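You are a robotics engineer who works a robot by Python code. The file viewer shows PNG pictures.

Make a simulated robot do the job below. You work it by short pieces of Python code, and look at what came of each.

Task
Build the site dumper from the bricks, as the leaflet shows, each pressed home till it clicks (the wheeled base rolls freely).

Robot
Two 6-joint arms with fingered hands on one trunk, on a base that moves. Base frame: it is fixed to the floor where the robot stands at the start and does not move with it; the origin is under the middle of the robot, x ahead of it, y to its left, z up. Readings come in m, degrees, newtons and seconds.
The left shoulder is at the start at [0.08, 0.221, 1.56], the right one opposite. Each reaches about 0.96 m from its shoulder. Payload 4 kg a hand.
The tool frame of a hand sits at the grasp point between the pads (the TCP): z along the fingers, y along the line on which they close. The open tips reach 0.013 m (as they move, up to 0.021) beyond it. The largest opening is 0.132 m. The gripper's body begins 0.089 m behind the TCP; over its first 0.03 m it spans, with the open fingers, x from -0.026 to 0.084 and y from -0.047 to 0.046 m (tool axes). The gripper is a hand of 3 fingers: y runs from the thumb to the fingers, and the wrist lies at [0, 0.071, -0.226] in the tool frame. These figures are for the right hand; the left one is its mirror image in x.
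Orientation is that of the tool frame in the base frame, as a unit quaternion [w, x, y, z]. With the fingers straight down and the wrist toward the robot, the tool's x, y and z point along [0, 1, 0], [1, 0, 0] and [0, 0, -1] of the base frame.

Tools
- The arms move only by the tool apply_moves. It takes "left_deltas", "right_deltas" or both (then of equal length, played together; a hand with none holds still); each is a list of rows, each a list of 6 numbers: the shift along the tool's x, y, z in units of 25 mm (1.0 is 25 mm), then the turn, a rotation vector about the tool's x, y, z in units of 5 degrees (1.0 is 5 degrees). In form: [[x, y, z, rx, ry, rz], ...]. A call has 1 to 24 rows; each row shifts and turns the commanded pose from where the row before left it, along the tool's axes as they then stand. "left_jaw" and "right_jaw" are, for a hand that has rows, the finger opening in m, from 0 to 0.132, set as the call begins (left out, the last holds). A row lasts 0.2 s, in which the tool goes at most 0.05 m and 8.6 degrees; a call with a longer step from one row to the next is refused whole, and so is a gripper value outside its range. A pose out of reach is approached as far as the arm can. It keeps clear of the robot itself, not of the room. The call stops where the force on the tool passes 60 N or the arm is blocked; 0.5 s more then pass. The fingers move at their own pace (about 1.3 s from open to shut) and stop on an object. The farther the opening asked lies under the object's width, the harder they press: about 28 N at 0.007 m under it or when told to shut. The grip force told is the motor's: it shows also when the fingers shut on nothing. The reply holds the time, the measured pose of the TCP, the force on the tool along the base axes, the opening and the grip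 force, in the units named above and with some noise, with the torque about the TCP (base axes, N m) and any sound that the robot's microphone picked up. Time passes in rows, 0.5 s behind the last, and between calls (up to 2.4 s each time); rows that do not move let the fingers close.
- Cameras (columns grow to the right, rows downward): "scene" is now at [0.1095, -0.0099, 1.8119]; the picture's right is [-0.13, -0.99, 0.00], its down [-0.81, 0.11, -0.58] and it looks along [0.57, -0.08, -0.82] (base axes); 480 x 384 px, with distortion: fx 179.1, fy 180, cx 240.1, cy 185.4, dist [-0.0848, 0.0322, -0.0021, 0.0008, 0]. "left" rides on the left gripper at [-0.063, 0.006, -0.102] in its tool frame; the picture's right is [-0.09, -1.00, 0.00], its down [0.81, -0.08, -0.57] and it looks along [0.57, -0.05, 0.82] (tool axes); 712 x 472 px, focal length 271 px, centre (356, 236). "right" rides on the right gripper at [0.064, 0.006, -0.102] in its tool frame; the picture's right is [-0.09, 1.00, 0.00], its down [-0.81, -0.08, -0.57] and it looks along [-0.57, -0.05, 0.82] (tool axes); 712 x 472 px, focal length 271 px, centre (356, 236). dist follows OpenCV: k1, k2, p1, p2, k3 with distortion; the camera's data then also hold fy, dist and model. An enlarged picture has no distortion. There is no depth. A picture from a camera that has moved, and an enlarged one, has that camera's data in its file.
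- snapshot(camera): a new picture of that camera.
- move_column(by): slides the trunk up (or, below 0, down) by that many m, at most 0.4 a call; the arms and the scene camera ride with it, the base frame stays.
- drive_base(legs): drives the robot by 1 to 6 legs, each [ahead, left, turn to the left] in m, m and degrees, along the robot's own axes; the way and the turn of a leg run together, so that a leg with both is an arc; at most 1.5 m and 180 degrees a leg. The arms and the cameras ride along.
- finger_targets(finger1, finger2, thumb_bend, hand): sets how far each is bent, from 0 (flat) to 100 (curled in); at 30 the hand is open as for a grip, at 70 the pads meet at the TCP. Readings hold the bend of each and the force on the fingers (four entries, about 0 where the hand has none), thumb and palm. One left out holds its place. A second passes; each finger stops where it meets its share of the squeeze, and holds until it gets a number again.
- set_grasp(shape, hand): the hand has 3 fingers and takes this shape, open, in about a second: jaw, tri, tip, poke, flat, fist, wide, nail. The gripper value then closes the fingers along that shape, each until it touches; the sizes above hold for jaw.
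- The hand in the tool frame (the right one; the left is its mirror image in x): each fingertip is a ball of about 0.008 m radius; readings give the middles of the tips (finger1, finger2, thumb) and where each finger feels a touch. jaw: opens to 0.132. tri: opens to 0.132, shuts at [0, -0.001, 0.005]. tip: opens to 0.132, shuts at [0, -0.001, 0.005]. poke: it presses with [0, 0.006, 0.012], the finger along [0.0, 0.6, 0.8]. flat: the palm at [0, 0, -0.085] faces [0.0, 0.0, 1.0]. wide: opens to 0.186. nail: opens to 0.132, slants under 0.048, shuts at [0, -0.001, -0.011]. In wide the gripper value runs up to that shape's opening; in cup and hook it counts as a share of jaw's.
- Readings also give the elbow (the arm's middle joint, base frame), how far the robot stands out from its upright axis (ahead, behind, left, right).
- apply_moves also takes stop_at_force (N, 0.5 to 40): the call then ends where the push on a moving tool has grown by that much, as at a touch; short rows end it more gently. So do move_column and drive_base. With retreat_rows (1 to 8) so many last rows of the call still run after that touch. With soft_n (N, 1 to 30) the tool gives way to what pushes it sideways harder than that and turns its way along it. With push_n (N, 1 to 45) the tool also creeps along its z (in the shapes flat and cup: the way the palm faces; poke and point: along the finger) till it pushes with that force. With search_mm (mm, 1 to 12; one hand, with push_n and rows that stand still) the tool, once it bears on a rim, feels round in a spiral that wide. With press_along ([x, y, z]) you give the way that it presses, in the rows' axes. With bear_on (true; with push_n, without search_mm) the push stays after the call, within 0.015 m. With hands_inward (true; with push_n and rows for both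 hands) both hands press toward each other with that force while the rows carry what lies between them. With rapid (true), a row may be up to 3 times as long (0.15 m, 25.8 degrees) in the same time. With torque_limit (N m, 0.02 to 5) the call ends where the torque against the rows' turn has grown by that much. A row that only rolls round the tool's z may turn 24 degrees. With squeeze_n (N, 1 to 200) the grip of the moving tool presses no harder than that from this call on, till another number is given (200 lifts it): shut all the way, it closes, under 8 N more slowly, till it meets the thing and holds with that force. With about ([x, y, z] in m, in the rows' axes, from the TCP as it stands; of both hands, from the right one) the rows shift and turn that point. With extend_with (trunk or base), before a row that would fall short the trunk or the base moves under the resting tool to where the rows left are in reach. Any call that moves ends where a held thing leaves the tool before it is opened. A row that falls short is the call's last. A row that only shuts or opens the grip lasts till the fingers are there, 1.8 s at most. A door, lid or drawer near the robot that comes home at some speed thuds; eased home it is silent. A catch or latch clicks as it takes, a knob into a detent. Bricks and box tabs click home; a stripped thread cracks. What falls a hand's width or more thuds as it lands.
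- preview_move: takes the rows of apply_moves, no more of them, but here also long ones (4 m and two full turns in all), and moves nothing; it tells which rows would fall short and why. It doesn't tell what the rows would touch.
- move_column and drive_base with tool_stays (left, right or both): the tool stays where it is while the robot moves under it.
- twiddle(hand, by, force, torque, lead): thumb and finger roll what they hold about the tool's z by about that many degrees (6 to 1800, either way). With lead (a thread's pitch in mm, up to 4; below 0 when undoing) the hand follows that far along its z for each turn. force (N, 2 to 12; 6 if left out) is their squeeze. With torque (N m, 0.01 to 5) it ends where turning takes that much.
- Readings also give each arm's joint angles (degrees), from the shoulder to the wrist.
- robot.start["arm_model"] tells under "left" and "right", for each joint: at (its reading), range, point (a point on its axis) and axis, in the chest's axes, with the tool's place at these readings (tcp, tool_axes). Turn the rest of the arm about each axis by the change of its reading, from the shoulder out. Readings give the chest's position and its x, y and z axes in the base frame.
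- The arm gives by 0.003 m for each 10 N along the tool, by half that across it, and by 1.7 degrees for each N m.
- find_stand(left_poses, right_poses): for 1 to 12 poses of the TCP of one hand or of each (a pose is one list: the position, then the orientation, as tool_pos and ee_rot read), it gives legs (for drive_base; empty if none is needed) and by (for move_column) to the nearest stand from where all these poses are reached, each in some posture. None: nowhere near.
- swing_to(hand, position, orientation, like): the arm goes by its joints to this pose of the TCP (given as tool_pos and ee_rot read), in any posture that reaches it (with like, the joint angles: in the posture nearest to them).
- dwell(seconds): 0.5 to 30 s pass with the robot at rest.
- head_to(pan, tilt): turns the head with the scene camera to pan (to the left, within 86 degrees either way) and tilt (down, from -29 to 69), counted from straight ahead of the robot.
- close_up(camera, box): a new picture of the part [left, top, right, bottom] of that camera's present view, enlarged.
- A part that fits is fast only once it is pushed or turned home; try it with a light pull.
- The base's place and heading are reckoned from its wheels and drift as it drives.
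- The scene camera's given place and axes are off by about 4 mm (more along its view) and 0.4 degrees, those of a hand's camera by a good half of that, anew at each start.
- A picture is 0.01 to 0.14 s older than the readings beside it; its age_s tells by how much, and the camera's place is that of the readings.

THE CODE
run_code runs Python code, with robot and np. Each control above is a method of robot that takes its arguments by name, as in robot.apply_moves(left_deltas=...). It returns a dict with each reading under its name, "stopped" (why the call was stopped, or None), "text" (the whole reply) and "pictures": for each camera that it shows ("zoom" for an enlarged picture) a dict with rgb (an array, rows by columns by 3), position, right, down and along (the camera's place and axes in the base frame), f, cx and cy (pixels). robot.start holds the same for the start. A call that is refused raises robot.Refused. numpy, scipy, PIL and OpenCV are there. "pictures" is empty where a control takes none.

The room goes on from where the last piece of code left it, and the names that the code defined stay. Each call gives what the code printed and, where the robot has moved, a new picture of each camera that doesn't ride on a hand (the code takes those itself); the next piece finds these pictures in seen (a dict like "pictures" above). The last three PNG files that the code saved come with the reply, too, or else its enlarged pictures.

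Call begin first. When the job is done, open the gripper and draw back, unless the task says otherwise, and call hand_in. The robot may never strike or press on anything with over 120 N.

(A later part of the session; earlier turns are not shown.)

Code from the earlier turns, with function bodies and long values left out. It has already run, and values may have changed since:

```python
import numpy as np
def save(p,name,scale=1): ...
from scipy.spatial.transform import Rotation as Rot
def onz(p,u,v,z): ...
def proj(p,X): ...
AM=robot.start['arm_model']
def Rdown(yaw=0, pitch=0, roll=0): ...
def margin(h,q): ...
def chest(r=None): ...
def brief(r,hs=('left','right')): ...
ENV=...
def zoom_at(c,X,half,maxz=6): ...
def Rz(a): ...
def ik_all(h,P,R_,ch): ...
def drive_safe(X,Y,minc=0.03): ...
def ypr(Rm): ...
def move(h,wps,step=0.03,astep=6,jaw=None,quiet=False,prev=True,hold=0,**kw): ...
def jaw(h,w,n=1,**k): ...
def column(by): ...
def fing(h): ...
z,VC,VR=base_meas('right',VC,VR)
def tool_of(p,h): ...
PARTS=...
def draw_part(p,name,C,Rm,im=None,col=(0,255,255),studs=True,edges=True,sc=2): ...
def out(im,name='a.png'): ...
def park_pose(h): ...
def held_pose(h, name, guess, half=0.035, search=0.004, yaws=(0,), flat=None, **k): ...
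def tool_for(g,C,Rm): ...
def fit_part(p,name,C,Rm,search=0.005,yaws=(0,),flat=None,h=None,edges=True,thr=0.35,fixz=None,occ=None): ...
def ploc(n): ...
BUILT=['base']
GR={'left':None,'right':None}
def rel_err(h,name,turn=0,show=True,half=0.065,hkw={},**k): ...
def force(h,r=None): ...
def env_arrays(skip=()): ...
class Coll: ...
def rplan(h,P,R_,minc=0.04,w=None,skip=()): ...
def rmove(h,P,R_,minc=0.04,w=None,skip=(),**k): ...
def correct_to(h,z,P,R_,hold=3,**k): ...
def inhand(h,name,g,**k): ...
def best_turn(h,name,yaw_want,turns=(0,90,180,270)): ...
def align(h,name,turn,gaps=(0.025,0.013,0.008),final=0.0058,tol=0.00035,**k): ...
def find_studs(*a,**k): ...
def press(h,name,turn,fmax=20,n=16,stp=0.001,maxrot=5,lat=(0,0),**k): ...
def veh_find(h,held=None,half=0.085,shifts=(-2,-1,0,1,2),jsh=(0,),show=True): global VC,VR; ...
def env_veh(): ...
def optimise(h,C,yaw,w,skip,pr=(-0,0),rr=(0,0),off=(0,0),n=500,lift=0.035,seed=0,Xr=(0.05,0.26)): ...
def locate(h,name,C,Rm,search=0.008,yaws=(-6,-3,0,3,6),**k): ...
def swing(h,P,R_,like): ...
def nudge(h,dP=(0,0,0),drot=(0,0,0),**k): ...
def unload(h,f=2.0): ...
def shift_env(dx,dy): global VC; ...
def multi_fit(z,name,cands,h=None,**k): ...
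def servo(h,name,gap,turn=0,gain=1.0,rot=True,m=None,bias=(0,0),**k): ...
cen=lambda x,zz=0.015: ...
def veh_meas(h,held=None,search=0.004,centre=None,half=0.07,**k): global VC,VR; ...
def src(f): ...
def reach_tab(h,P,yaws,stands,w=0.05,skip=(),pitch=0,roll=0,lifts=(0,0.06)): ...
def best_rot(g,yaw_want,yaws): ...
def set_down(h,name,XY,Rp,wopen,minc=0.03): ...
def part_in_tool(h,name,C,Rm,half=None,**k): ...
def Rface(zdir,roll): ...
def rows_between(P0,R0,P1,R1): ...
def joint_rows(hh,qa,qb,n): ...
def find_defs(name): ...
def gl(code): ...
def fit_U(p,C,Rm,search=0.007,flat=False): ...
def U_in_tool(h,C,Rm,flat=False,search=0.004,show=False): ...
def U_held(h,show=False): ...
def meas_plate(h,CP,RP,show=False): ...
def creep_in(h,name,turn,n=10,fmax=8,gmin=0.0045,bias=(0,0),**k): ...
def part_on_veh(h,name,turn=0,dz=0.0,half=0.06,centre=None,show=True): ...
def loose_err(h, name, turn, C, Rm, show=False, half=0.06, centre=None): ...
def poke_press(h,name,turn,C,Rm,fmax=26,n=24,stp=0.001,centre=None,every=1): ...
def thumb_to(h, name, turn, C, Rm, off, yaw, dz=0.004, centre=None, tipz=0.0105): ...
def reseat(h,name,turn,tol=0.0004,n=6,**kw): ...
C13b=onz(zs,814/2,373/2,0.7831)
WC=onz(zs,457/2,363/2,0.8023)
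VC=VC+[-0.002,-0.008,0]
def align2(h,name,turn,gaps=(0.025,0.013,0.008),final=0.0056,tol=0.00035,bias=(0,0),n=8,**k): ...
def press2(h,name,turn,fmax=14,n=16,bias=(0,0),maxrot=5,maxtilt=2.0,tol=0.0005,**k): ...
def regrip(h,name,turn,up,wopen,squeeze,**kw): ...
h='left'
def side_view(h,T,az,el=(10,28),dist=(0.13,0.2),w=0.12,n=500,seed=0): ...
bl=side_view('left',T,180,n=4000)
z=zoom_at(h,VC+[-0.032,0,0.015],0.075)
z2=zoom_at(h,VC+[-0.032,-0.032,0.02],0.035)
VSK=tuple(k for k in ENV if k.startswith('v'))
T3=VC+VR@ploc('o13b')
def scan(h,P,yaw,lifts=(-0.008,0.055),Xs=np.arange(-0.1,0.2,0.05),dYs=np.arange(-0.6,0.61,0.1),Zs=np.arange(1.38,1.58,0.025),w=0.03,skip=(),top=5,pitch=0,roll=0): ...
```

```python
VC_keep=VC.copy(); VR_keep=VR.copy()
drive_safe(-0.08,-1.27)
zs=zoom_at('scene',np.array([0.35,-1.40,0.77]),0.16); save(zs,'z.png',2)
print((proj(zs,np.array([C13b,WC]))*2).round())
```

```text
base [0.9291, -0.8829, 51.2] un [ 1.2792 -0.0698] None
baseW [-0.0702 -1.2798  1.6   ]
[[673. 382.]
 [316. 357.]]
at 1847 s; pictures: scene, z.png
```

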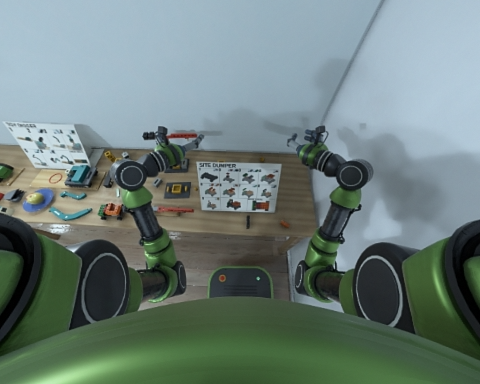

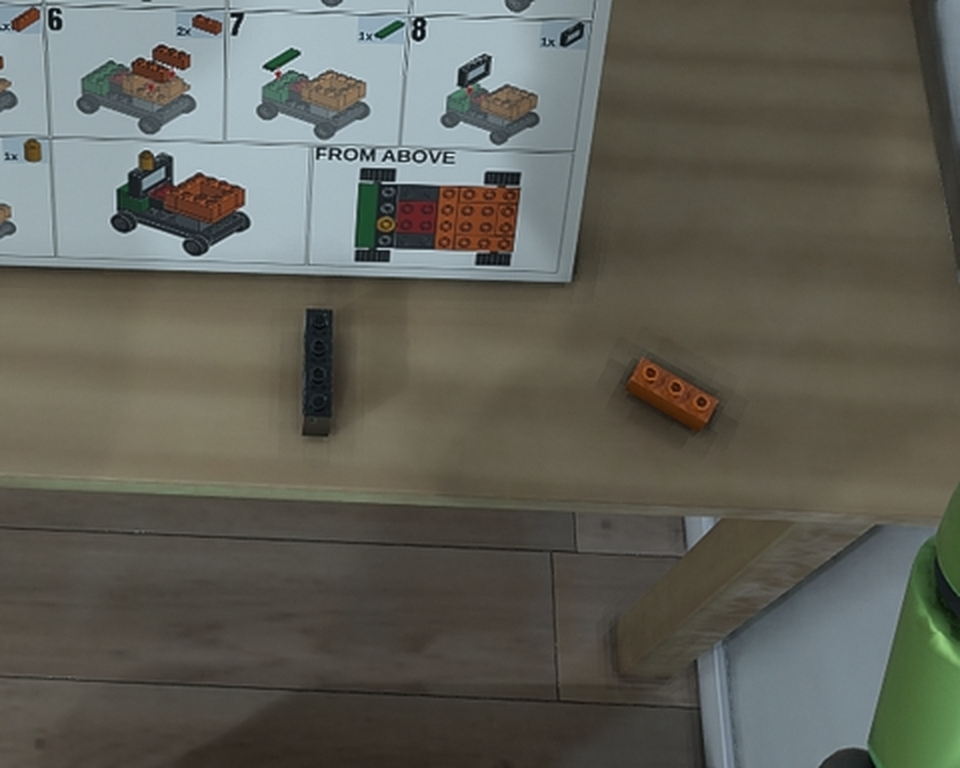

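```python
def pick2(h,name,C,Rm,g,wopen,squeeze=20,lift=0.03,fitkw={},tol=0.0008):
    Pg,Rg=tool_for(g,C,Rm); half=max(PARTS[name][:2])*0.008+0.018; z0=C[2]
    move(h,[(Pg+[0,0,0.028],Rg)],step=0.012,hold=3,jaw=wopen,quiet=True,stop_at_force=4)
    for it,up in enumerate((0.008,0.001,0,0,0)):
        z=zoom_at(h,C,half); C,R2,info=fit_part(z,name,C,Rm,flat=0.3,h=h,search=0.004,**fitkw); Pt,Rt=tool_of(z,h); Rm=Rz(ypr(R2)[2]); C[2]=np.clip(C[2],z0-0.003,z0+0.003)
        Pg,Rg=tool_for(g,C,Rm); d=Pg+[0,0,up]-Pt; dr=np.degrees(Rot.from_matrix(Rg@Rt.T).as_rotvec()); print('corr',(d*1000).round(1),dr.round(1),info)
        if np.linalg.norm(d[:2])>0.006 or abs(dr[2])>6: out(draw_part(z,name,C,Rm)); raise RuntimeError('odd correction')
        if up==0 and np.abs(d).max()<tol: break
        r=nudge(h,d*(1 if up else 0.7),dr if it<2 else (0,0,0),step=0.004,hold=3,stop_at_force=3)
        if r['stopped']: brief(r,(h,)); raise RuntimeError('touched')
    r=jaw(h,0.0,n=2,squeeze_n=squeeze); brief(r,(h,)); fing(h)
    r=nudge(h,(0,0,lift),step=0.006,hold=2)
    g2,z,C3,R3,info=held_pose(h,name,g,half=half); print('in hand',g2[0]*1000,'rot dev',np.degrees(Rot.from_matrix(g2[1]@g[1].T).as_rotvec()),info,'w',r[h+'_grip_width'],r[h+'_grasp_force'])
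    out(draw_part(z,name,C3,R3)); return g2
h='right'; C13b=onz(zs,675/2,387/2,0.7831); WC=onz(zs,318/2,361/2,0.8023)
r=rmove(h,C13b+[0,0,0.05],Rdown(150),minc=0.03,jaw=0.032,stop_at_force=5,hold=3)
C13b,R13b=locate(h,'o13b',C13b,Rz(60))
g=(np.array([-0.004,-0.0003,-0.0035]),Rdown(ypr(R13b)[2]+90).T@R13b)
g2=pick2(h,'o13b',C13b,R13b,g,0.032,squeeze=22,lift=0.04)
GR[h]=('o13b',g2); ENV.pop('o13b')
```

```text
route 2 min clearance 0.030 []
t=1871.9 stop=None
 right P=[ 0.3438 -1.5136  0.8323] F=[-0.  -0.6 -0.7] M=[-0.03  0.02  0.  ] w=0.0324 g=0.0 q=[-1.9, -16.8, 0.0, 102.5, -26.1, -53.4, -136.8]
o13b [ 0.3434 -1.5105  0.7819] [-0.21 -0.42 59.8 ] {'n': 3, 'es': 0.013, 'ee': 0.043, 'gap': -0.07}
corr [  0.1   0.1 -20.7] [-0.  -0.2 -0.2] {'n': 3, 'es': 0.017, 'ee': 0.04, 'gap': -0.07}
corr [ 0.1  0.2 -5.3] [-0.2  0.1 -0.2] {'n': 3, 'es': 0.011, 'ee': 0.041, 'gap': -0.09}
corr [-0.7  1.2 -0.3] [0.4 0.1 0.3] {'n': 3, 'es': 0.008, 'ee': 0.04, 'gap': -0.08}
corr [0.7 0.2 0.2] [0.5 0.1 0.3] {'n': 3, 'es': 0.012, 'ee': 0.049, 'gap': -0.1}
t=1879.6 stop=None
 right P=[ 0.3407 -1.5147  0.7791] F=[-0.4  0.3 -0.1] M=[0.02 0.01 0.  ] w=0.0136 g=22.6 q=[-2.4, -15.0, 0.0, 92.0, -30.6, -46.5, -130.2]
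   tips [[0.0124, 0.0129, 0.0051], [-0.012, 0.014, 0.0051], [0.0001, -0.0129, 0.0034]] ff [10.2, 9.3, 0.0, 0.1, 19.4, 0.0] {'right_touch': [[0.0103, 0.007, 0.0056], [-0.0129, 0.0087, 0.0037], [-0.0002, -0.0084, 0.0031]]}
in hand [-4.2557  1.3148 -5.2431] rot dev [ 4.297  -1.1718 -2.9057] {'n': 3, 'es': 0.007, 'ee': 0.073, 'gap': 0.04} w 0.0141 22.3
at 1882 s; pictures: scene, a.png
```

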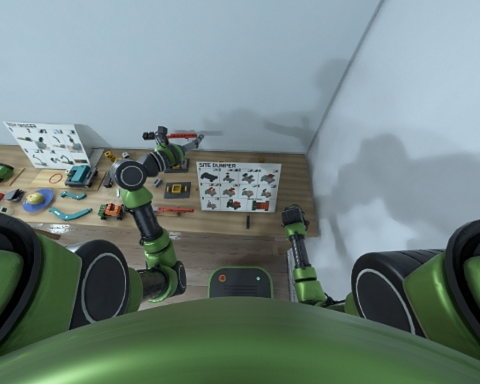

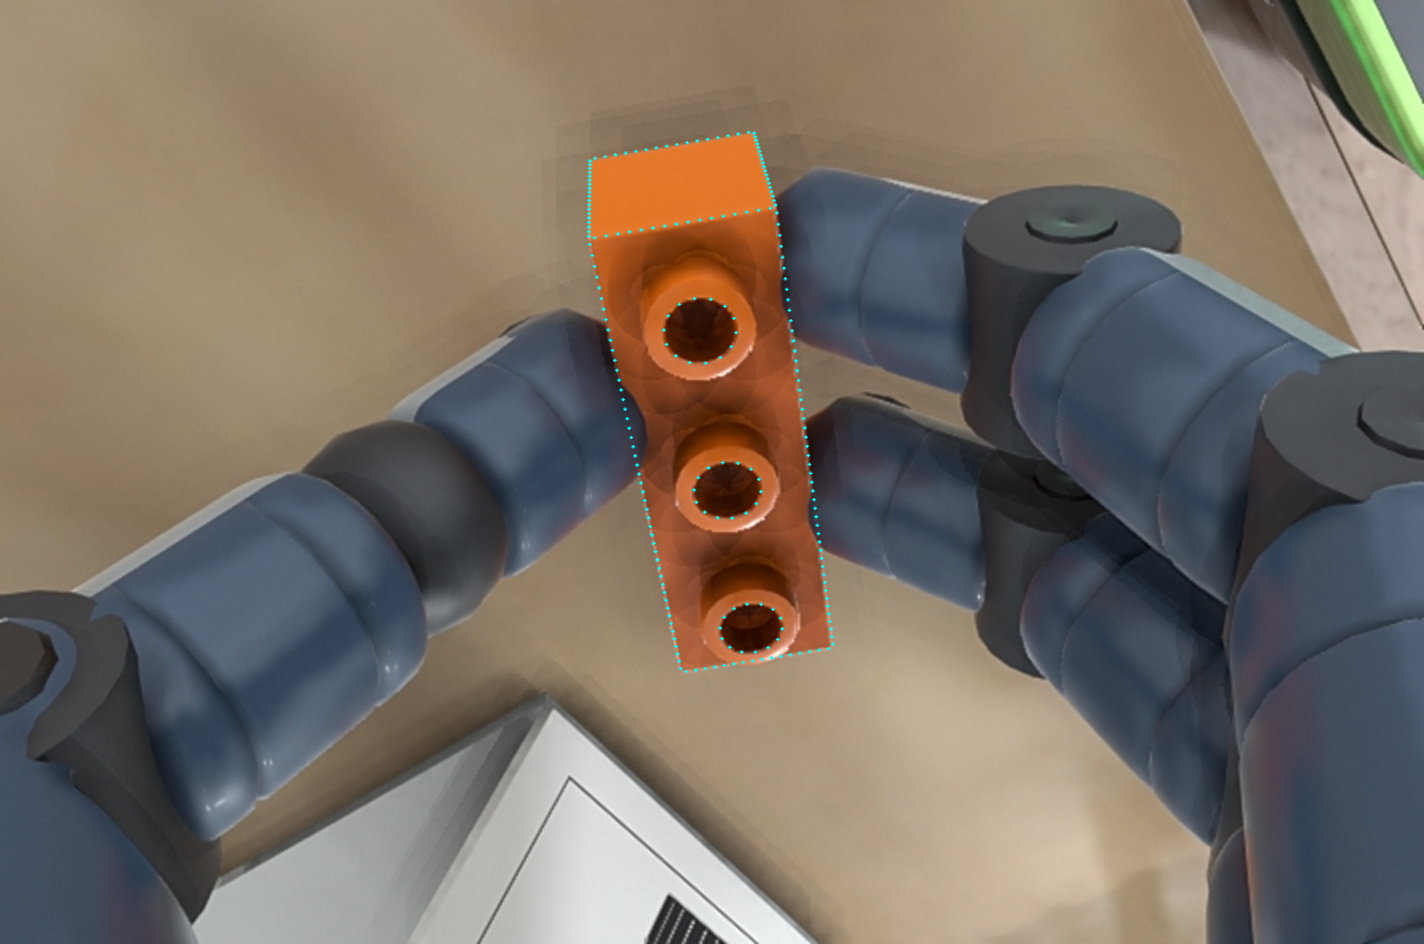

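```python
r=rmove(h,*park_pose(h),minc=0.03,stop_at_force=6)
column(1.555-chest()[0][2])
drive_safe(-0.06,-0.72); drive_safe(0.10,-0.72); print(chest()[0])
z=zoom_at('scene',VC+[0.03,-0.03,0],0.15); im=None
for b in BUILT: im=draw_part(z,b,VC+VR@ploc(b),VR,im=im,studs=False)
out(im)
g2,z,C,Rm=inhand(h,'o13b',GR[h][1]); GR[h]=('o13b',g2)
turn,Pd,Rd=best_turn(h,'o13b',0,turns=(0,180)); print(turn,Pd,(VR.T@(Pd-VC))/0.016+[3.5,1.5,0])
cf=Coll(h,0.016,VSK)
for dz in (0.07,0.05,0.03,0,-0.008):
    q=ik_all(h,Pd+[0,0,dz],Rd,chest()); print(dz,q.round(),round(margin(h,q)),cf(q,True))
```

```text
route 3 min clearance 0.030 [[0.501, -1.414, 1.088]]
t=1907.0 stop=None
 right P=[ 0.4915 -1.4713  1.2853] F=[1.3 1.2 0.7] M=[ 0.01 -0.01 -0.01] w=0.0145 g=21.7 q=[14.4, -0.5, 0.0, 142.8, 55.3, -85.2, 69.1]
chest [-0.069  -1.2768  1.5552] None
base [0.5124, -0.5083, 48.9] un [ 0.7193 -0.0548] None
baseW [-0.055  -0.7197 -0.7   ]
base [0.6097, -0.3933, 48.9] un [0.7188 0.0958] None
baseW [ 0.0956 -0.7192 -0.7   ]
[ 0.0969 -0.72    1.5561]
in hand [-4.47 -0.27 -5.09] world [ 0.6409 -0.9354  1.3463] [  15.52   69.4  -161.25] {'n': 3, 'es': 0.013, 'ee': 0.048, 'gap': 0.1} w 0.0144 21.9
0 [ 0.3995 -0.5451  0.8366] [5.7215 3.0397 2.4829]
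0.07 [ -54.   19.    0.   63.   32. -105.   56.] 10 (0.111, 'cw1', 'tip', 0.094, 0.082)
0.05 [ -54.   20.    0.   58.   32. -102.   54.] 13 (0.093, 'cw1', 'tip', 0.105, 0.082)
0.03 [-54.  22.   0.  52.  31. -98.  51.] 17 (0.077, 'cw1', 'tip', 0.117, 0.082)
0 [-54.  25.   0.  41.  31. -92.  47.] 23 (0.05, 'table', 'tip', 0.124, 0.082)
-0.008 [-54.  27.   0.  37.  31. -90.  46.] 25 (0.042, 'table', 'tip', 0.124, 0.082)
at 1915 s; pictures: scene, a.png
```

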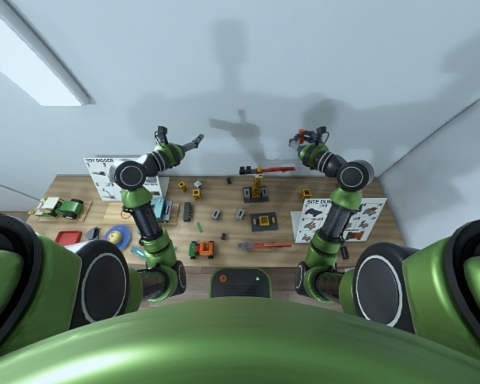

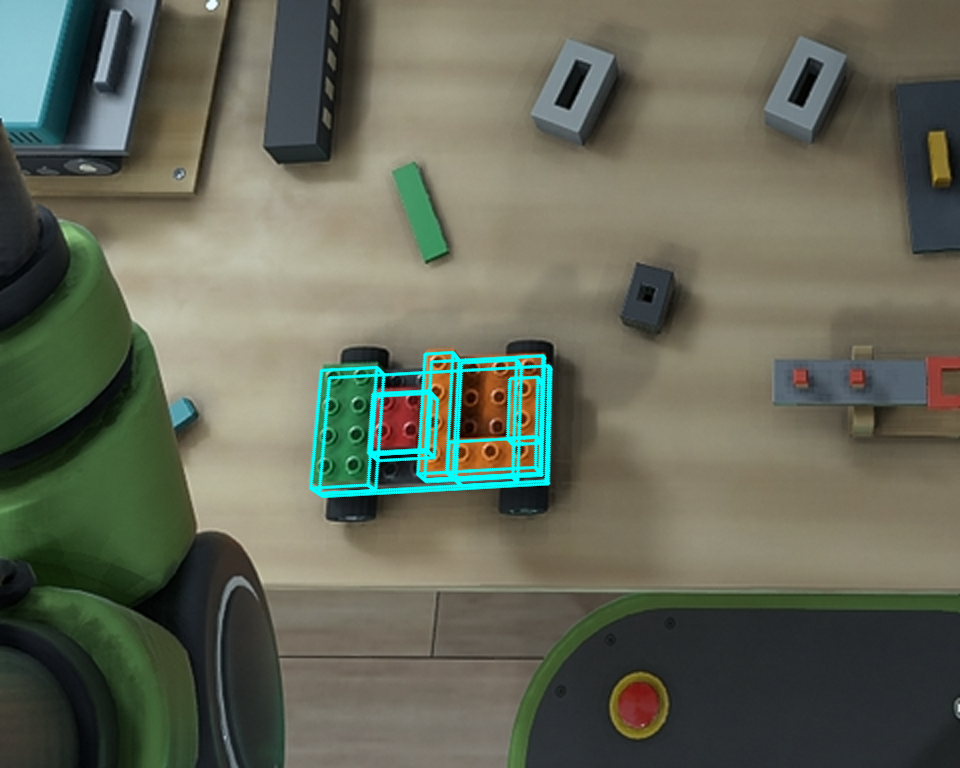

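```python
r=rmove(h,Pd+[0,0,0.06],Rd,minc=0.03,stop_at_force=6,hold=3)
g2,z,C,Rm=inhand(h,'o13b',GR[h][1]); GR[h]=('o13b',g2)
z=veh_find(h,GR[h],jsh=(-1,0,1),shifts=(-1,0,1))
```

```text
route 2 min clearance 0.024 []
t=1946.5 stop=None
 right P=[ 0.3989 -0.5478  0.8941] F=[ 0.4 -0.7  0.3] M=[-0.05 -0.02  0.01] w=0.0138 g=21.8 q=[-53.9, 18.5, 0.0, 62.7, 32.1, -104.2, 55.6]
in hand [-4.4   0.12 -4.74] world [ 0.3982 -0.5525  0.897 ] [ -1.26  -0.95 -87.94] {'n': 3, 'es': 0.007, 'ee': 0.042, 'gap': -0.0} w 0.0138 21.8
hypotheses [(0, 0, 18), (0, 1, 8), (0, -1, 7), (-1, 0, 6), (1, 0, 5)]
vehicle [ 0.3734 -0.5103  0.7943] [  0.08   0.34 -88.01] {'n': 18, 'e': 0.222}
at 1947 s; pictures: scene, a.png
```

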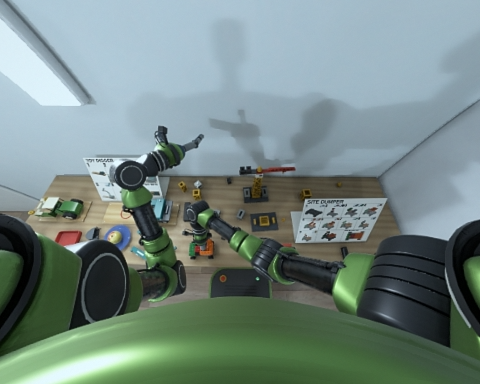

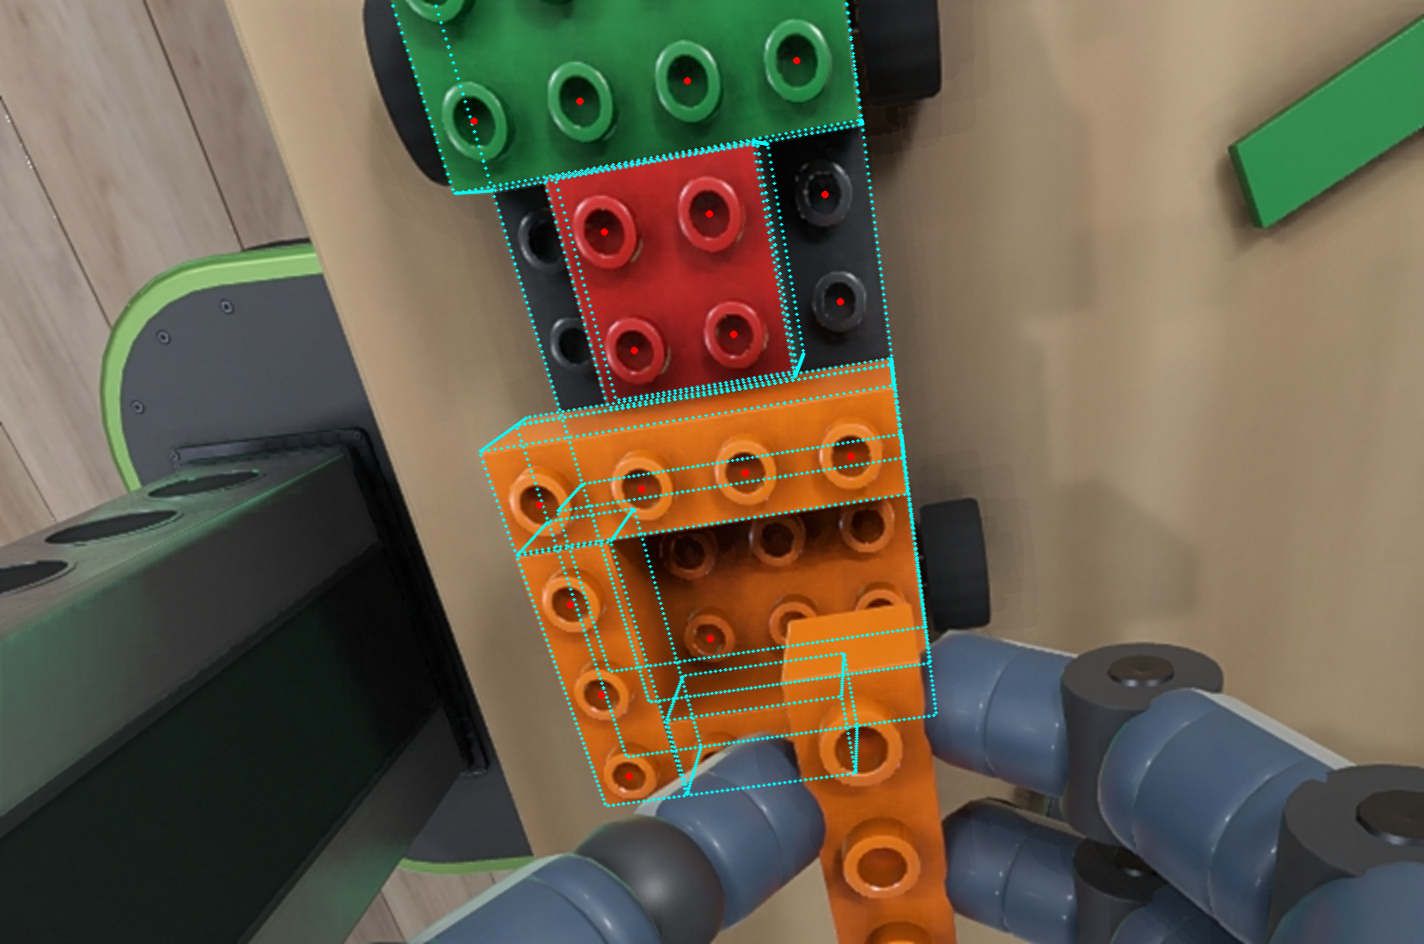

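```python
kw=dict(centre=cen(0.02,0.035),half=0.05,use=['plate','o14','o13a','o12'])
b1=(0.0015,0.0015); nm='o13b'
servo(h,nm,0.032,turn=turn,bias=b1,**kw); servo(h,nm,0.026,turn=turn,gain=0.7,bias=b1,**kw)
m=rel_err(h,nm,turn,**kw)
for it in range(3):
    if m[0][0]>0.0009 and m[0][1]>0.0009 and np.abs(m[1]).max()<1.2: break
    servo(h,nm,0.025,turn=turn,gain=0.6,bias=b1,m=m); m=rel_err(h,nm,turn,**kw)
```

```text
err i,j,gap [ 2.8  -1.22 57.99] rot [-1.39 -1.34  0.18] held {'n': 3, 'es': 0.007, 'ee': 0.045, 'gap': -0.0} veh {'n': 6, 'e': 0.071, 'tilt': [0.13, 0.39]}
err i,j,gap [ 0.17  3.29 33.29] rot [0.54 0.04 0.12] held {'n': 3, 'es': 0.005, 'ee': 0.052, 'gap': -0.01} veh {'n': 6, 'e': 0.051, 'tilt': [-0.11, 0.54]}
err i,j,gap [ 2.24  1.57 25.99] rot [-0.19  0.04  0.06] held {'n': 3, 'es': 0.007, 'ee': 0.056, 'gap': -0.01} veh {'n': 5, 'e': 0.041, 'tilt': [0.07, 0.42]}
at 1950 s; pictures: scene, a.png
```

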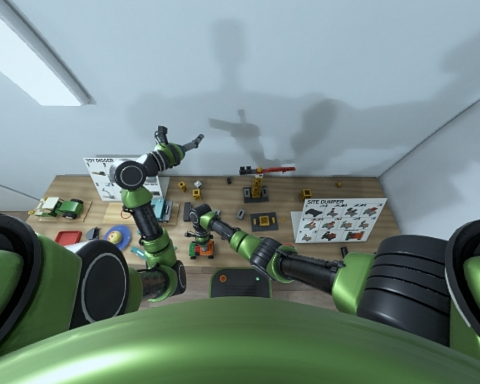

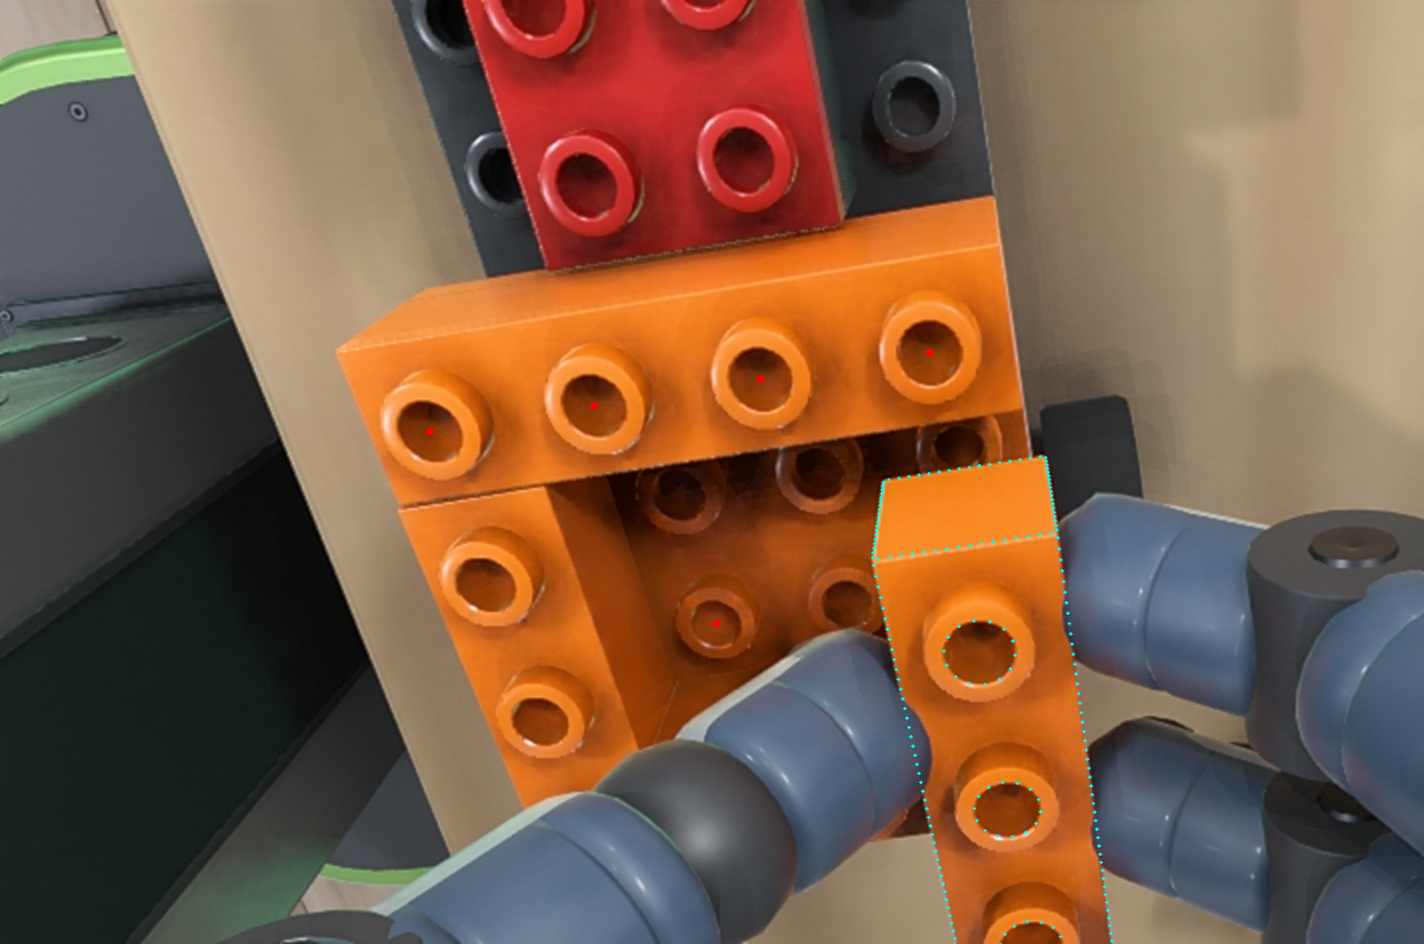

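```python
kw=dict(centre=cen(0.008,0.035),half=0.055,use=['plate','o14','red','base'])
servo(h,nm,0.016,turn=turn,gain=0.5,bias=(0.0012,0.0012),m=m)
m=align2(h,nm,turn,gaps=(),bias=(0.0007,0.0006),final=0.009,tol=0.0005,**kw); print(force(h))
m=align2(h,nm,turn,gaps=(),bias=(0.0003,0.0001),**kw); print(force(h)); fing(h); print(GR[h][1][0]*1000)
```

```text
err i,j,gap [ 2.1   1.88 16.  ] rot [-0.31 -0.11 -0.  ] held {'n': 3, 'es': 0.01, 'ee': 0.064, 'gap': -0.03} veh {'n': 7, 'e': 0.058, 'tilt': [0.14, 0.6]}
err i,j,gap [0.99 0.99 7.74] rot [-0.26  0.54  0.15] held {'n': 3, 'es': 0.009, 'ee': 0.077, 'gap': -0.03} veh {'n': 10, 'e': 0.171, 'tilt': [-0.02, 0.16]}
[-0.0113 -0.141   0.    ]
err i,j,gap [0.94 0.97 7.79] rot [-0.3   0.61  0.11] held {'n': 3, 'es': 0.009, 'ee': 0.066, 'gap': -0.03} veh {'n': 10, 'e': 0.171, 'tilt': [-0.01, 0.16]}
err i,j,gap [0.31 0.92 5.97] rot [-0.16  0.47  0.2 ] held {'n': 3, 'es': 0.009, 'ee': 0.075, 'gap': -0.04} veh {'n': 10, 'e': 0.17, 'tilt': [-0.06, 0.23]}
err i,j,gap [ 0.09 -0.24  5.6 ] rot [-0.48  0.7   0.1 ] held {'n': 3, 'es': 0.008, 'ee': 0.061, 'gap': -0.03} veh {'n': 10, 'e': 0.178, 'tilt': [-0.05, 0.2]}
err i,j,gap [0.39 0.33 5.92] rot [-0.33  0.24  0.13] held {'n': 3, 'es': 0.008, 'ee': 0.071, 'gap': -0.02} veh {'n': 8, 'e': 0.117, 'tilt': [-0.02, 0.63]}
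[-0.2366  0.5865  0.2   ]
   tips [[0.0122, 0.0117, 0.005], [-0.0115, 0.0128, 0.0036], [-0.0008, -0.0141, 0.0027]] ff [10.5, 8.5, 0.0, 0.0, 19.1, 0.0] {'right_touch': [[0.0108, 0.0076, 0.0042], [-0.012, 0.0081, 0.003], [0.0, -0.0077, 0.0027]]}
[-4.3143  0.1938 -4.8946]
at 1957 s; pictures: scene, a.png
```

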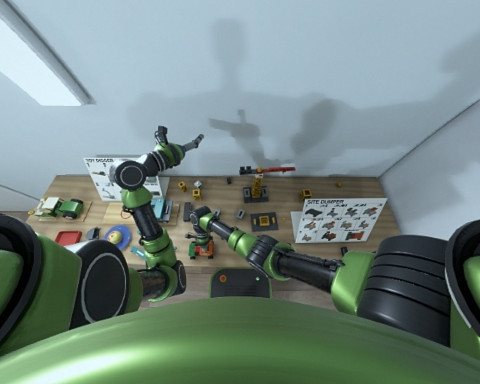

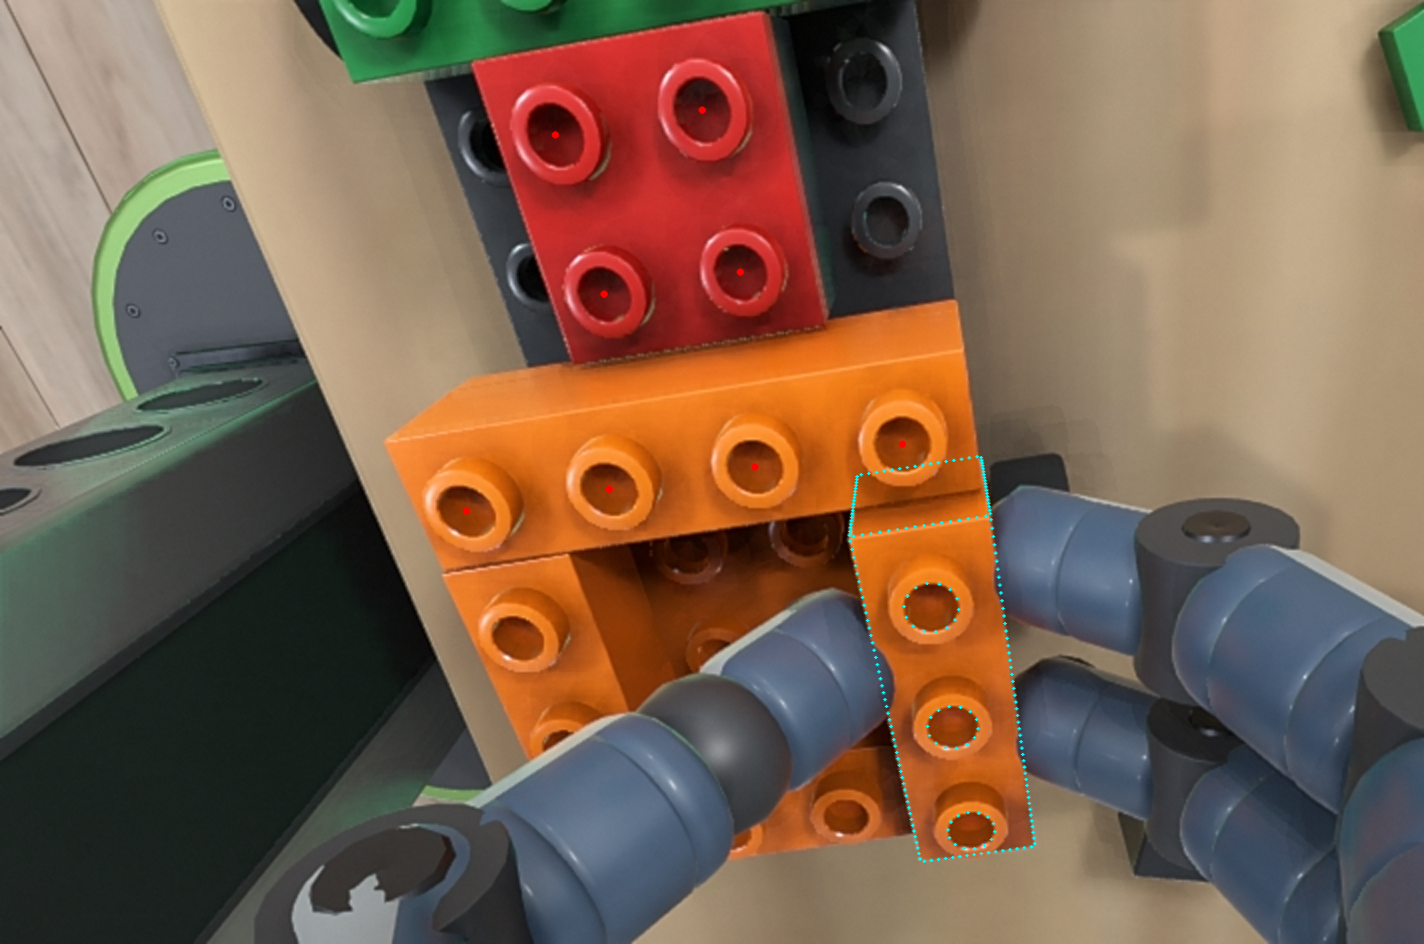

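```python
ok=press2(h,nm,turn,fmax=14,bias=(0.0004,0.0001),n=18,**kw); print(ok,GR[h][1][0]*1000); fing(h)
```

```text
err i,j,gap [0.36 0.31 5.97] rot [-0.36  0.25  0.13] held {'n': 3, 'es': 0.007, 'ee': 0.065, 'gap': -0.02} veh {'n': 8, 'e': 0.118, 'tilt': [-0.01, 0.65]}
0 v [ 0.1  0.8 -0.4]  err i,j,gap [0.72 0.22 4.45] rot [-0.28  0.36  0.17] held {'n': 3, 'es': 0.01, 'ee': 0.063, 'gap': -0.05} veh {'n': 10, 'e': 0.167, 'tilt': [-0.1, 0.38]}
1 v [-0.1 -0.3 -0.3]  err i,j,gap [0.62 1.23 3.94] rot [-0.14  0.58  0.16] held {'n': 3, 'es': 0.007, 'ee': 0.071, 'gap': -0.03} veh {'n': 10, 'e': 0.171, 'tilt': [0.02, 0.3]}
2 > [-0.1  0.1  0.5]  err i,j,gap [0.37 0.18 3.96] rot [-0.29  0.3   0.16] held {'n': 3, 'es': 0.013, 'ee': 0.066, 'gap': -0.06} veh {'n': 10, 'e': 0.189, 'tilt': [-0.09, 0.36]}
3 v [-0.2 -0.2 -0.5]  err i,j,gap [ 0.48 -0.05  3.17] rot [-0.37  0.44  0.17] held {'n': 3, 'es': 0.012, 'ee': 0.052, 'gap': -0.06} veh {'n': 10, 'e': 0.178, 'tilt': [0.04, 0.18]}
4 v [0.8 0.1 0.8]  err i,j,gap [ 0.6  -0.09  2.58] rot [-0.14 -0.05  0.1 ] held {'n': 3, 'es': 0.009, 'ee': 0.064, 'gap': -0.04} veh {'n': 10, 'e': 0.181, 'tilt': [-0.14, 0.3]}
5 v [ 0.6 -0.9  3.3]  err i,j,gap [ 0.68 -0.06  2.17] rot [-0.23 -0.61  0.15] held {'n': 3, 'es': 0.009, 'ee': 0.065, 'gap': -0.04} veh {'n': 10, 'e': 0.183, 'tilt': [0.09, 0.24]}
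6 v [ 0.4 -0.5  5.8]  err i,j,gap [ 0.65 -0.09  2.02] rot [-0.69 -0.89  0.15] held {'n': 3, 'es': 0.01, 'ee': 0.051, 'gap': -0.05} veh {'n': 10, 'e': 0.17, 'tilt': [0.06, 0.28]}
7 v [-0.4 -0.3  6.6]  err i,j,gap [ 0.83 -0.08  1.67] rot [-0.43 -1.02  0.14] held {'n': 3, 'es': 0.01, 'ee': 0.062, 'gap': -0.06} veh {'n': 10, 'e': 0.174, 'tilt': [-0.02, 0.25]}
8 v [ 0.8 -0.6  6.9]  err i,j,gap [ 0.89 -0.05  1.71] rot [-0.42 -1.11  0.12] held {'n': 3, 'es': 0.012, 'ee': 0.053, 'gap': -0.06} veh {'n': 10, 'e': 0.164, 'tilt': [-0.07, 0.29]}
9 v [-0.3 -0.7  9.2]  err i,j,gap [ 1.27 -0.1   1.63] rot [-0.48 -1.86  0.12] held {'n': 3, 'es': 0.015, 'ee': 0.07, 'gap': -0.08} veh {'n': 7, 'e': 0.087, 'tilt': [0.01, 0.68]}
10 v [-1.2 -0.3  8.2]  err i,j,gap [ 0.73 -0.03 -0.12] rot [-0.3  -0.95  0.28] held {'n': 3, 'es': 0.011, 'ee': 0.079, 'gap': -0.05} veh {'n': 10, 'e': 0.179, 'tilt': [0.1, 0.21]}
11 v [-0.4 -0.5  8.2]  err i,j,gap [ 0.83 -0.   -0.2 ] rot [-0.34 -1.08  0.28] held {'n': 3, 'es': 0.012, 'ee': 0.076, 'gap': -0.04} veh {'n': 10, 'e': 0.168, 'tilt': [-0.11, 0.28]}
12 v [-1.4 -0.2 11.2]  err i,j,gap [ 0.5  -0.03 -0.14] rot [-0.5  -0.72  0.26] held {'n': 3, 'es': 0.007, 'ee': 0.069, 'gap': -0.02} veh {'n': 10, 'e': 0.184, 'tilt': [-0.1, 0.12]}
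13 v [-2.3  0.3 14.1]  err i,j,gap [ 1.34  0.05 -0.35] rot [-0.47 -1.85  0.33] held {'n': 3, 'es': 0.015, 'ee': 0.076, 'gap': -0.04} veh {'n': 8, 'e': 0.11, 'tilt': [-0.08, 0.59]}
False [-4.6166  0.1358 -4.963 ]
   tips [[0.012, 0.0119, 0.0039], [-0.0115, 0.0128, 0.0036], [-0.0008, -0.0141, 0.0027]] ff [12.1, 9.3, 0.1, 0.0, 28.0, 0.1] {'right_touch': [[0.0107, 0.0066, 0.0041], [-0.0121, 0.0079, 0.0042], [-0.0018, -0.011, 0.0045]]}
at 1967 s; pictures: scene, a.png
```

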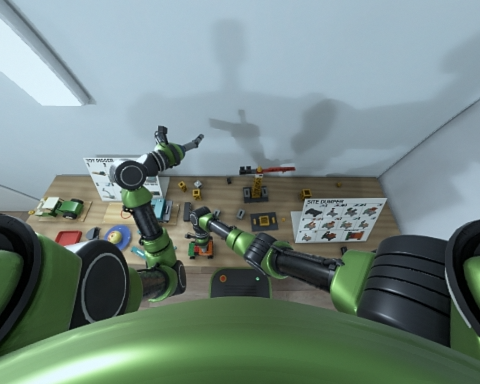

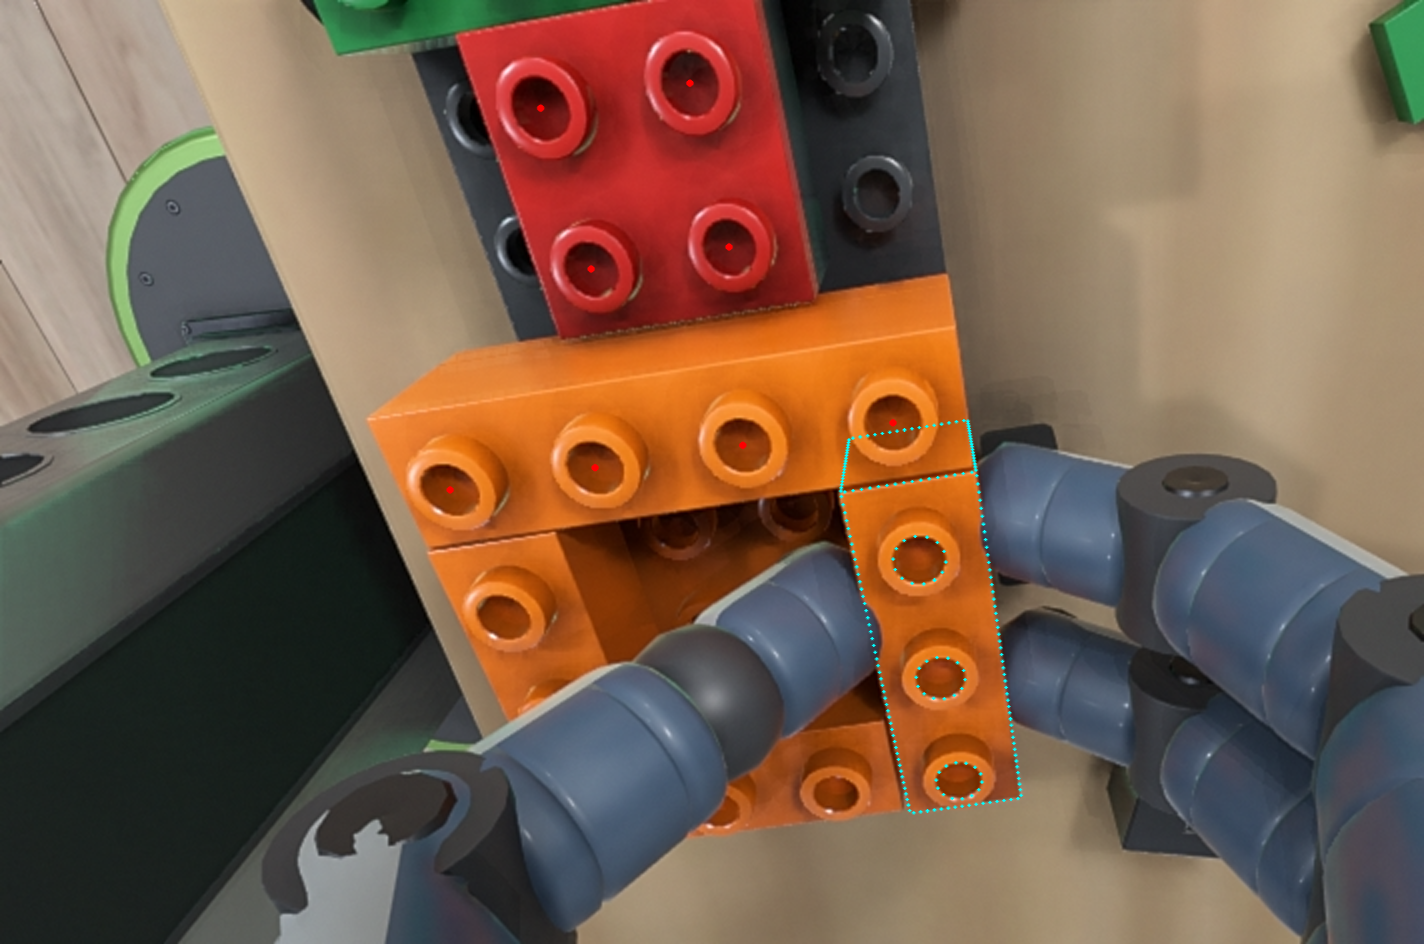

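```python
m=regrip(h,nm,turn,0.003,0.022,20,**kw)
ok=press2(h,nm,turn,fmax=15,bias=(0.0007,0.0),n=10,**kw); print(ok,GR[h][1][0]*1000); fing(h)
```

```text
unloaded [ 0.3 -0.2  0.3]
err i,j,gap [ 0.85  0.08 -0.59] rot [ 0.77 -0.95  0.37] held {'n': 3, 'es': 0.012, 'ee': 0.081, 'gap': -0.09} veh {'n': 8, 'e': 0.112, 'tilt': [0.06, 0.1]}
open, in tool [-4.2277 -0.1483 -2.5857]
   tips [[0.0119, 0.0195, 0.0056], [-0.0127, 0.0187, 0.0058], [0.0002, -0.0202, 0.0033]] ff [0.0, 0.0, 0.0, 0.0, 0.1, 0.0] {}
t=1972.9 stop=None
 right P=[ 0.4001 -0.5442  0.8398] F=[-0.2 -1.  -0.1] M=[ 0.01 -0.02  0.02] w=0.0131 g=20.1 q=[-54.1, 22.0, 0.0, 47.6, 31.2, -92.7, 48.7]
   tips [[0.0125, 0.0127, 0.004], [-0.0126, 0.0129, 0.0048], [0.0003, -0.015, 0.0035]] ff [7.6, 9.4, 0.1, 0.1, 17.1, 0.0] {'right_touch': [[0.0106, 0.0071, 0.0046], [-0.0124, 0.007, 0.0052], [-0.0002, -0.0089, 0.0031]]}
err i,j,gap [ 0.79 -0.01 -0.39] rot [-0.83 -0.93  0.35] held {'n': 3, 'es': 0.013, 'ee': 0.071, 'gap': -0.03} veh {'n': 9, 'e': 0.139, 'tilt': [-0.03, -0.31]}
in tool [-4.0507 -0.0972 -3.3947]
err i,j,gap [ 1.09  0.24 -0.71] rot [-0.24 -1.26  0.36] held {'n': 3, 'es': 0.012, 'ee': 0.085, 'gap': 0.01} veh {'n': 9, 'e': 0.139, 'tilt': [-0.03, -0.31]}
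0 v [-0.1  0.6 -0.2]  err i,j,gap [ 1.2   0.06 -0.74] rot [-0.9  -1.34  0.26] held {'n': 3, 'es': 0.014, 'ee': 0.08, 'gap': -0.0} veh {'n': 8, 'e': 0.092, 'tilt': [0.09, 0.19]}
1 v [0.  0.  1.7]  err i,j,gap [ 0.48 -0.16 -0.03] rot [-1.81 -0.66  0.3 ] held {'n': 3, 'es': 0.006, 'ee': 0.05, 'gap': -0.03} veh {'n': 8, 'e': 0.082, 'tilt': [0.12, 0.19]}
2 v [ 1.1 -0.   4.4]  err i,j,gap [ 0.75 -0.03 -0.23] rot [-1.58 -0.99  0.37] held {'n': 3, 'es': 0.008, 'ee': 0.064, 'gap': -0.03} veh {'n': 10, 'e': 0.152, 'tilt': [-0.03, 0.26]}
3 v [-0.8  0.3  6.7]  err i,j,gap [ 0.46 -0.02  0.  ] rot [-1.6  -0.7   0.34] held {'n': 3, 'es': 0.006, 'ee': 0.065, 'gap': -0.01} veh {'n': 10, 'e': 0.156, 'tilt': [-0.04, 0.23]}
4 v [-0.3  0.4  8.5]  err i,j,gap [ 0.15 -0.21  0.08] rot [-2.18 -1.01  0.13] held {'n': 3, 'es': 0.005, 'ee': 0.043, 'gap': -0.0} veh {'n': 8, 'e': 0.104, 'tilt': [0.13, 0.2]}
5 v [-0.6 -0.5  8.1]  err i,j,gap [ 1.17  0.04 -1.04] rot [-1.17 -1.93  0.13] held {'n': 3, 'es': 0.013, 'ee': 0.085, 'gap': 0.0} veh {'n': 8, 'e': 0.101, 'tilt': [0.12, 0.2]}
6 v [-0.8  0.9  8.6]  err i,j,gap [ 1.03 -0.05 -0.78] rot [-1.23 -1.82  0.09] held {'n': 3, 'es': 0.013, 'ee': 0.075, 'gap': -0.03} veh {'n': 7, 'e': 0.076, 'tilt': [0.01, 0.29]}
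7 v [-2.4  0.1 11.4] heard: click err i,j,gap [ 0.9  -0.06 -1.21] rot [-0.94 -0.9  -0.04] held {'n': 3, 'es': 0.013, 'ee': 0.067, 'gap': -0.02} veh {'n': 10, 'e': 0.158, 'tilt': [0.06, 0.08]}
True [-4.1174 -0.3635 -4.3037]
   tips [[0.0125, 0.0127, 0.004], [-0.0119, 0.012, 0.0047], [-0.0003, -0.0156, 0.0036]] ff [8.8, 12.1, 0.1, 0.1, 24.6, 0.0] {'right_touch': [[0.0117, 0.0056, 0.0039], [-0.0114, 0.0064, 0.0044], [0.0005, -0.0089, 0.0046]]}
at 1979 s; pictures: scene, a.png
```

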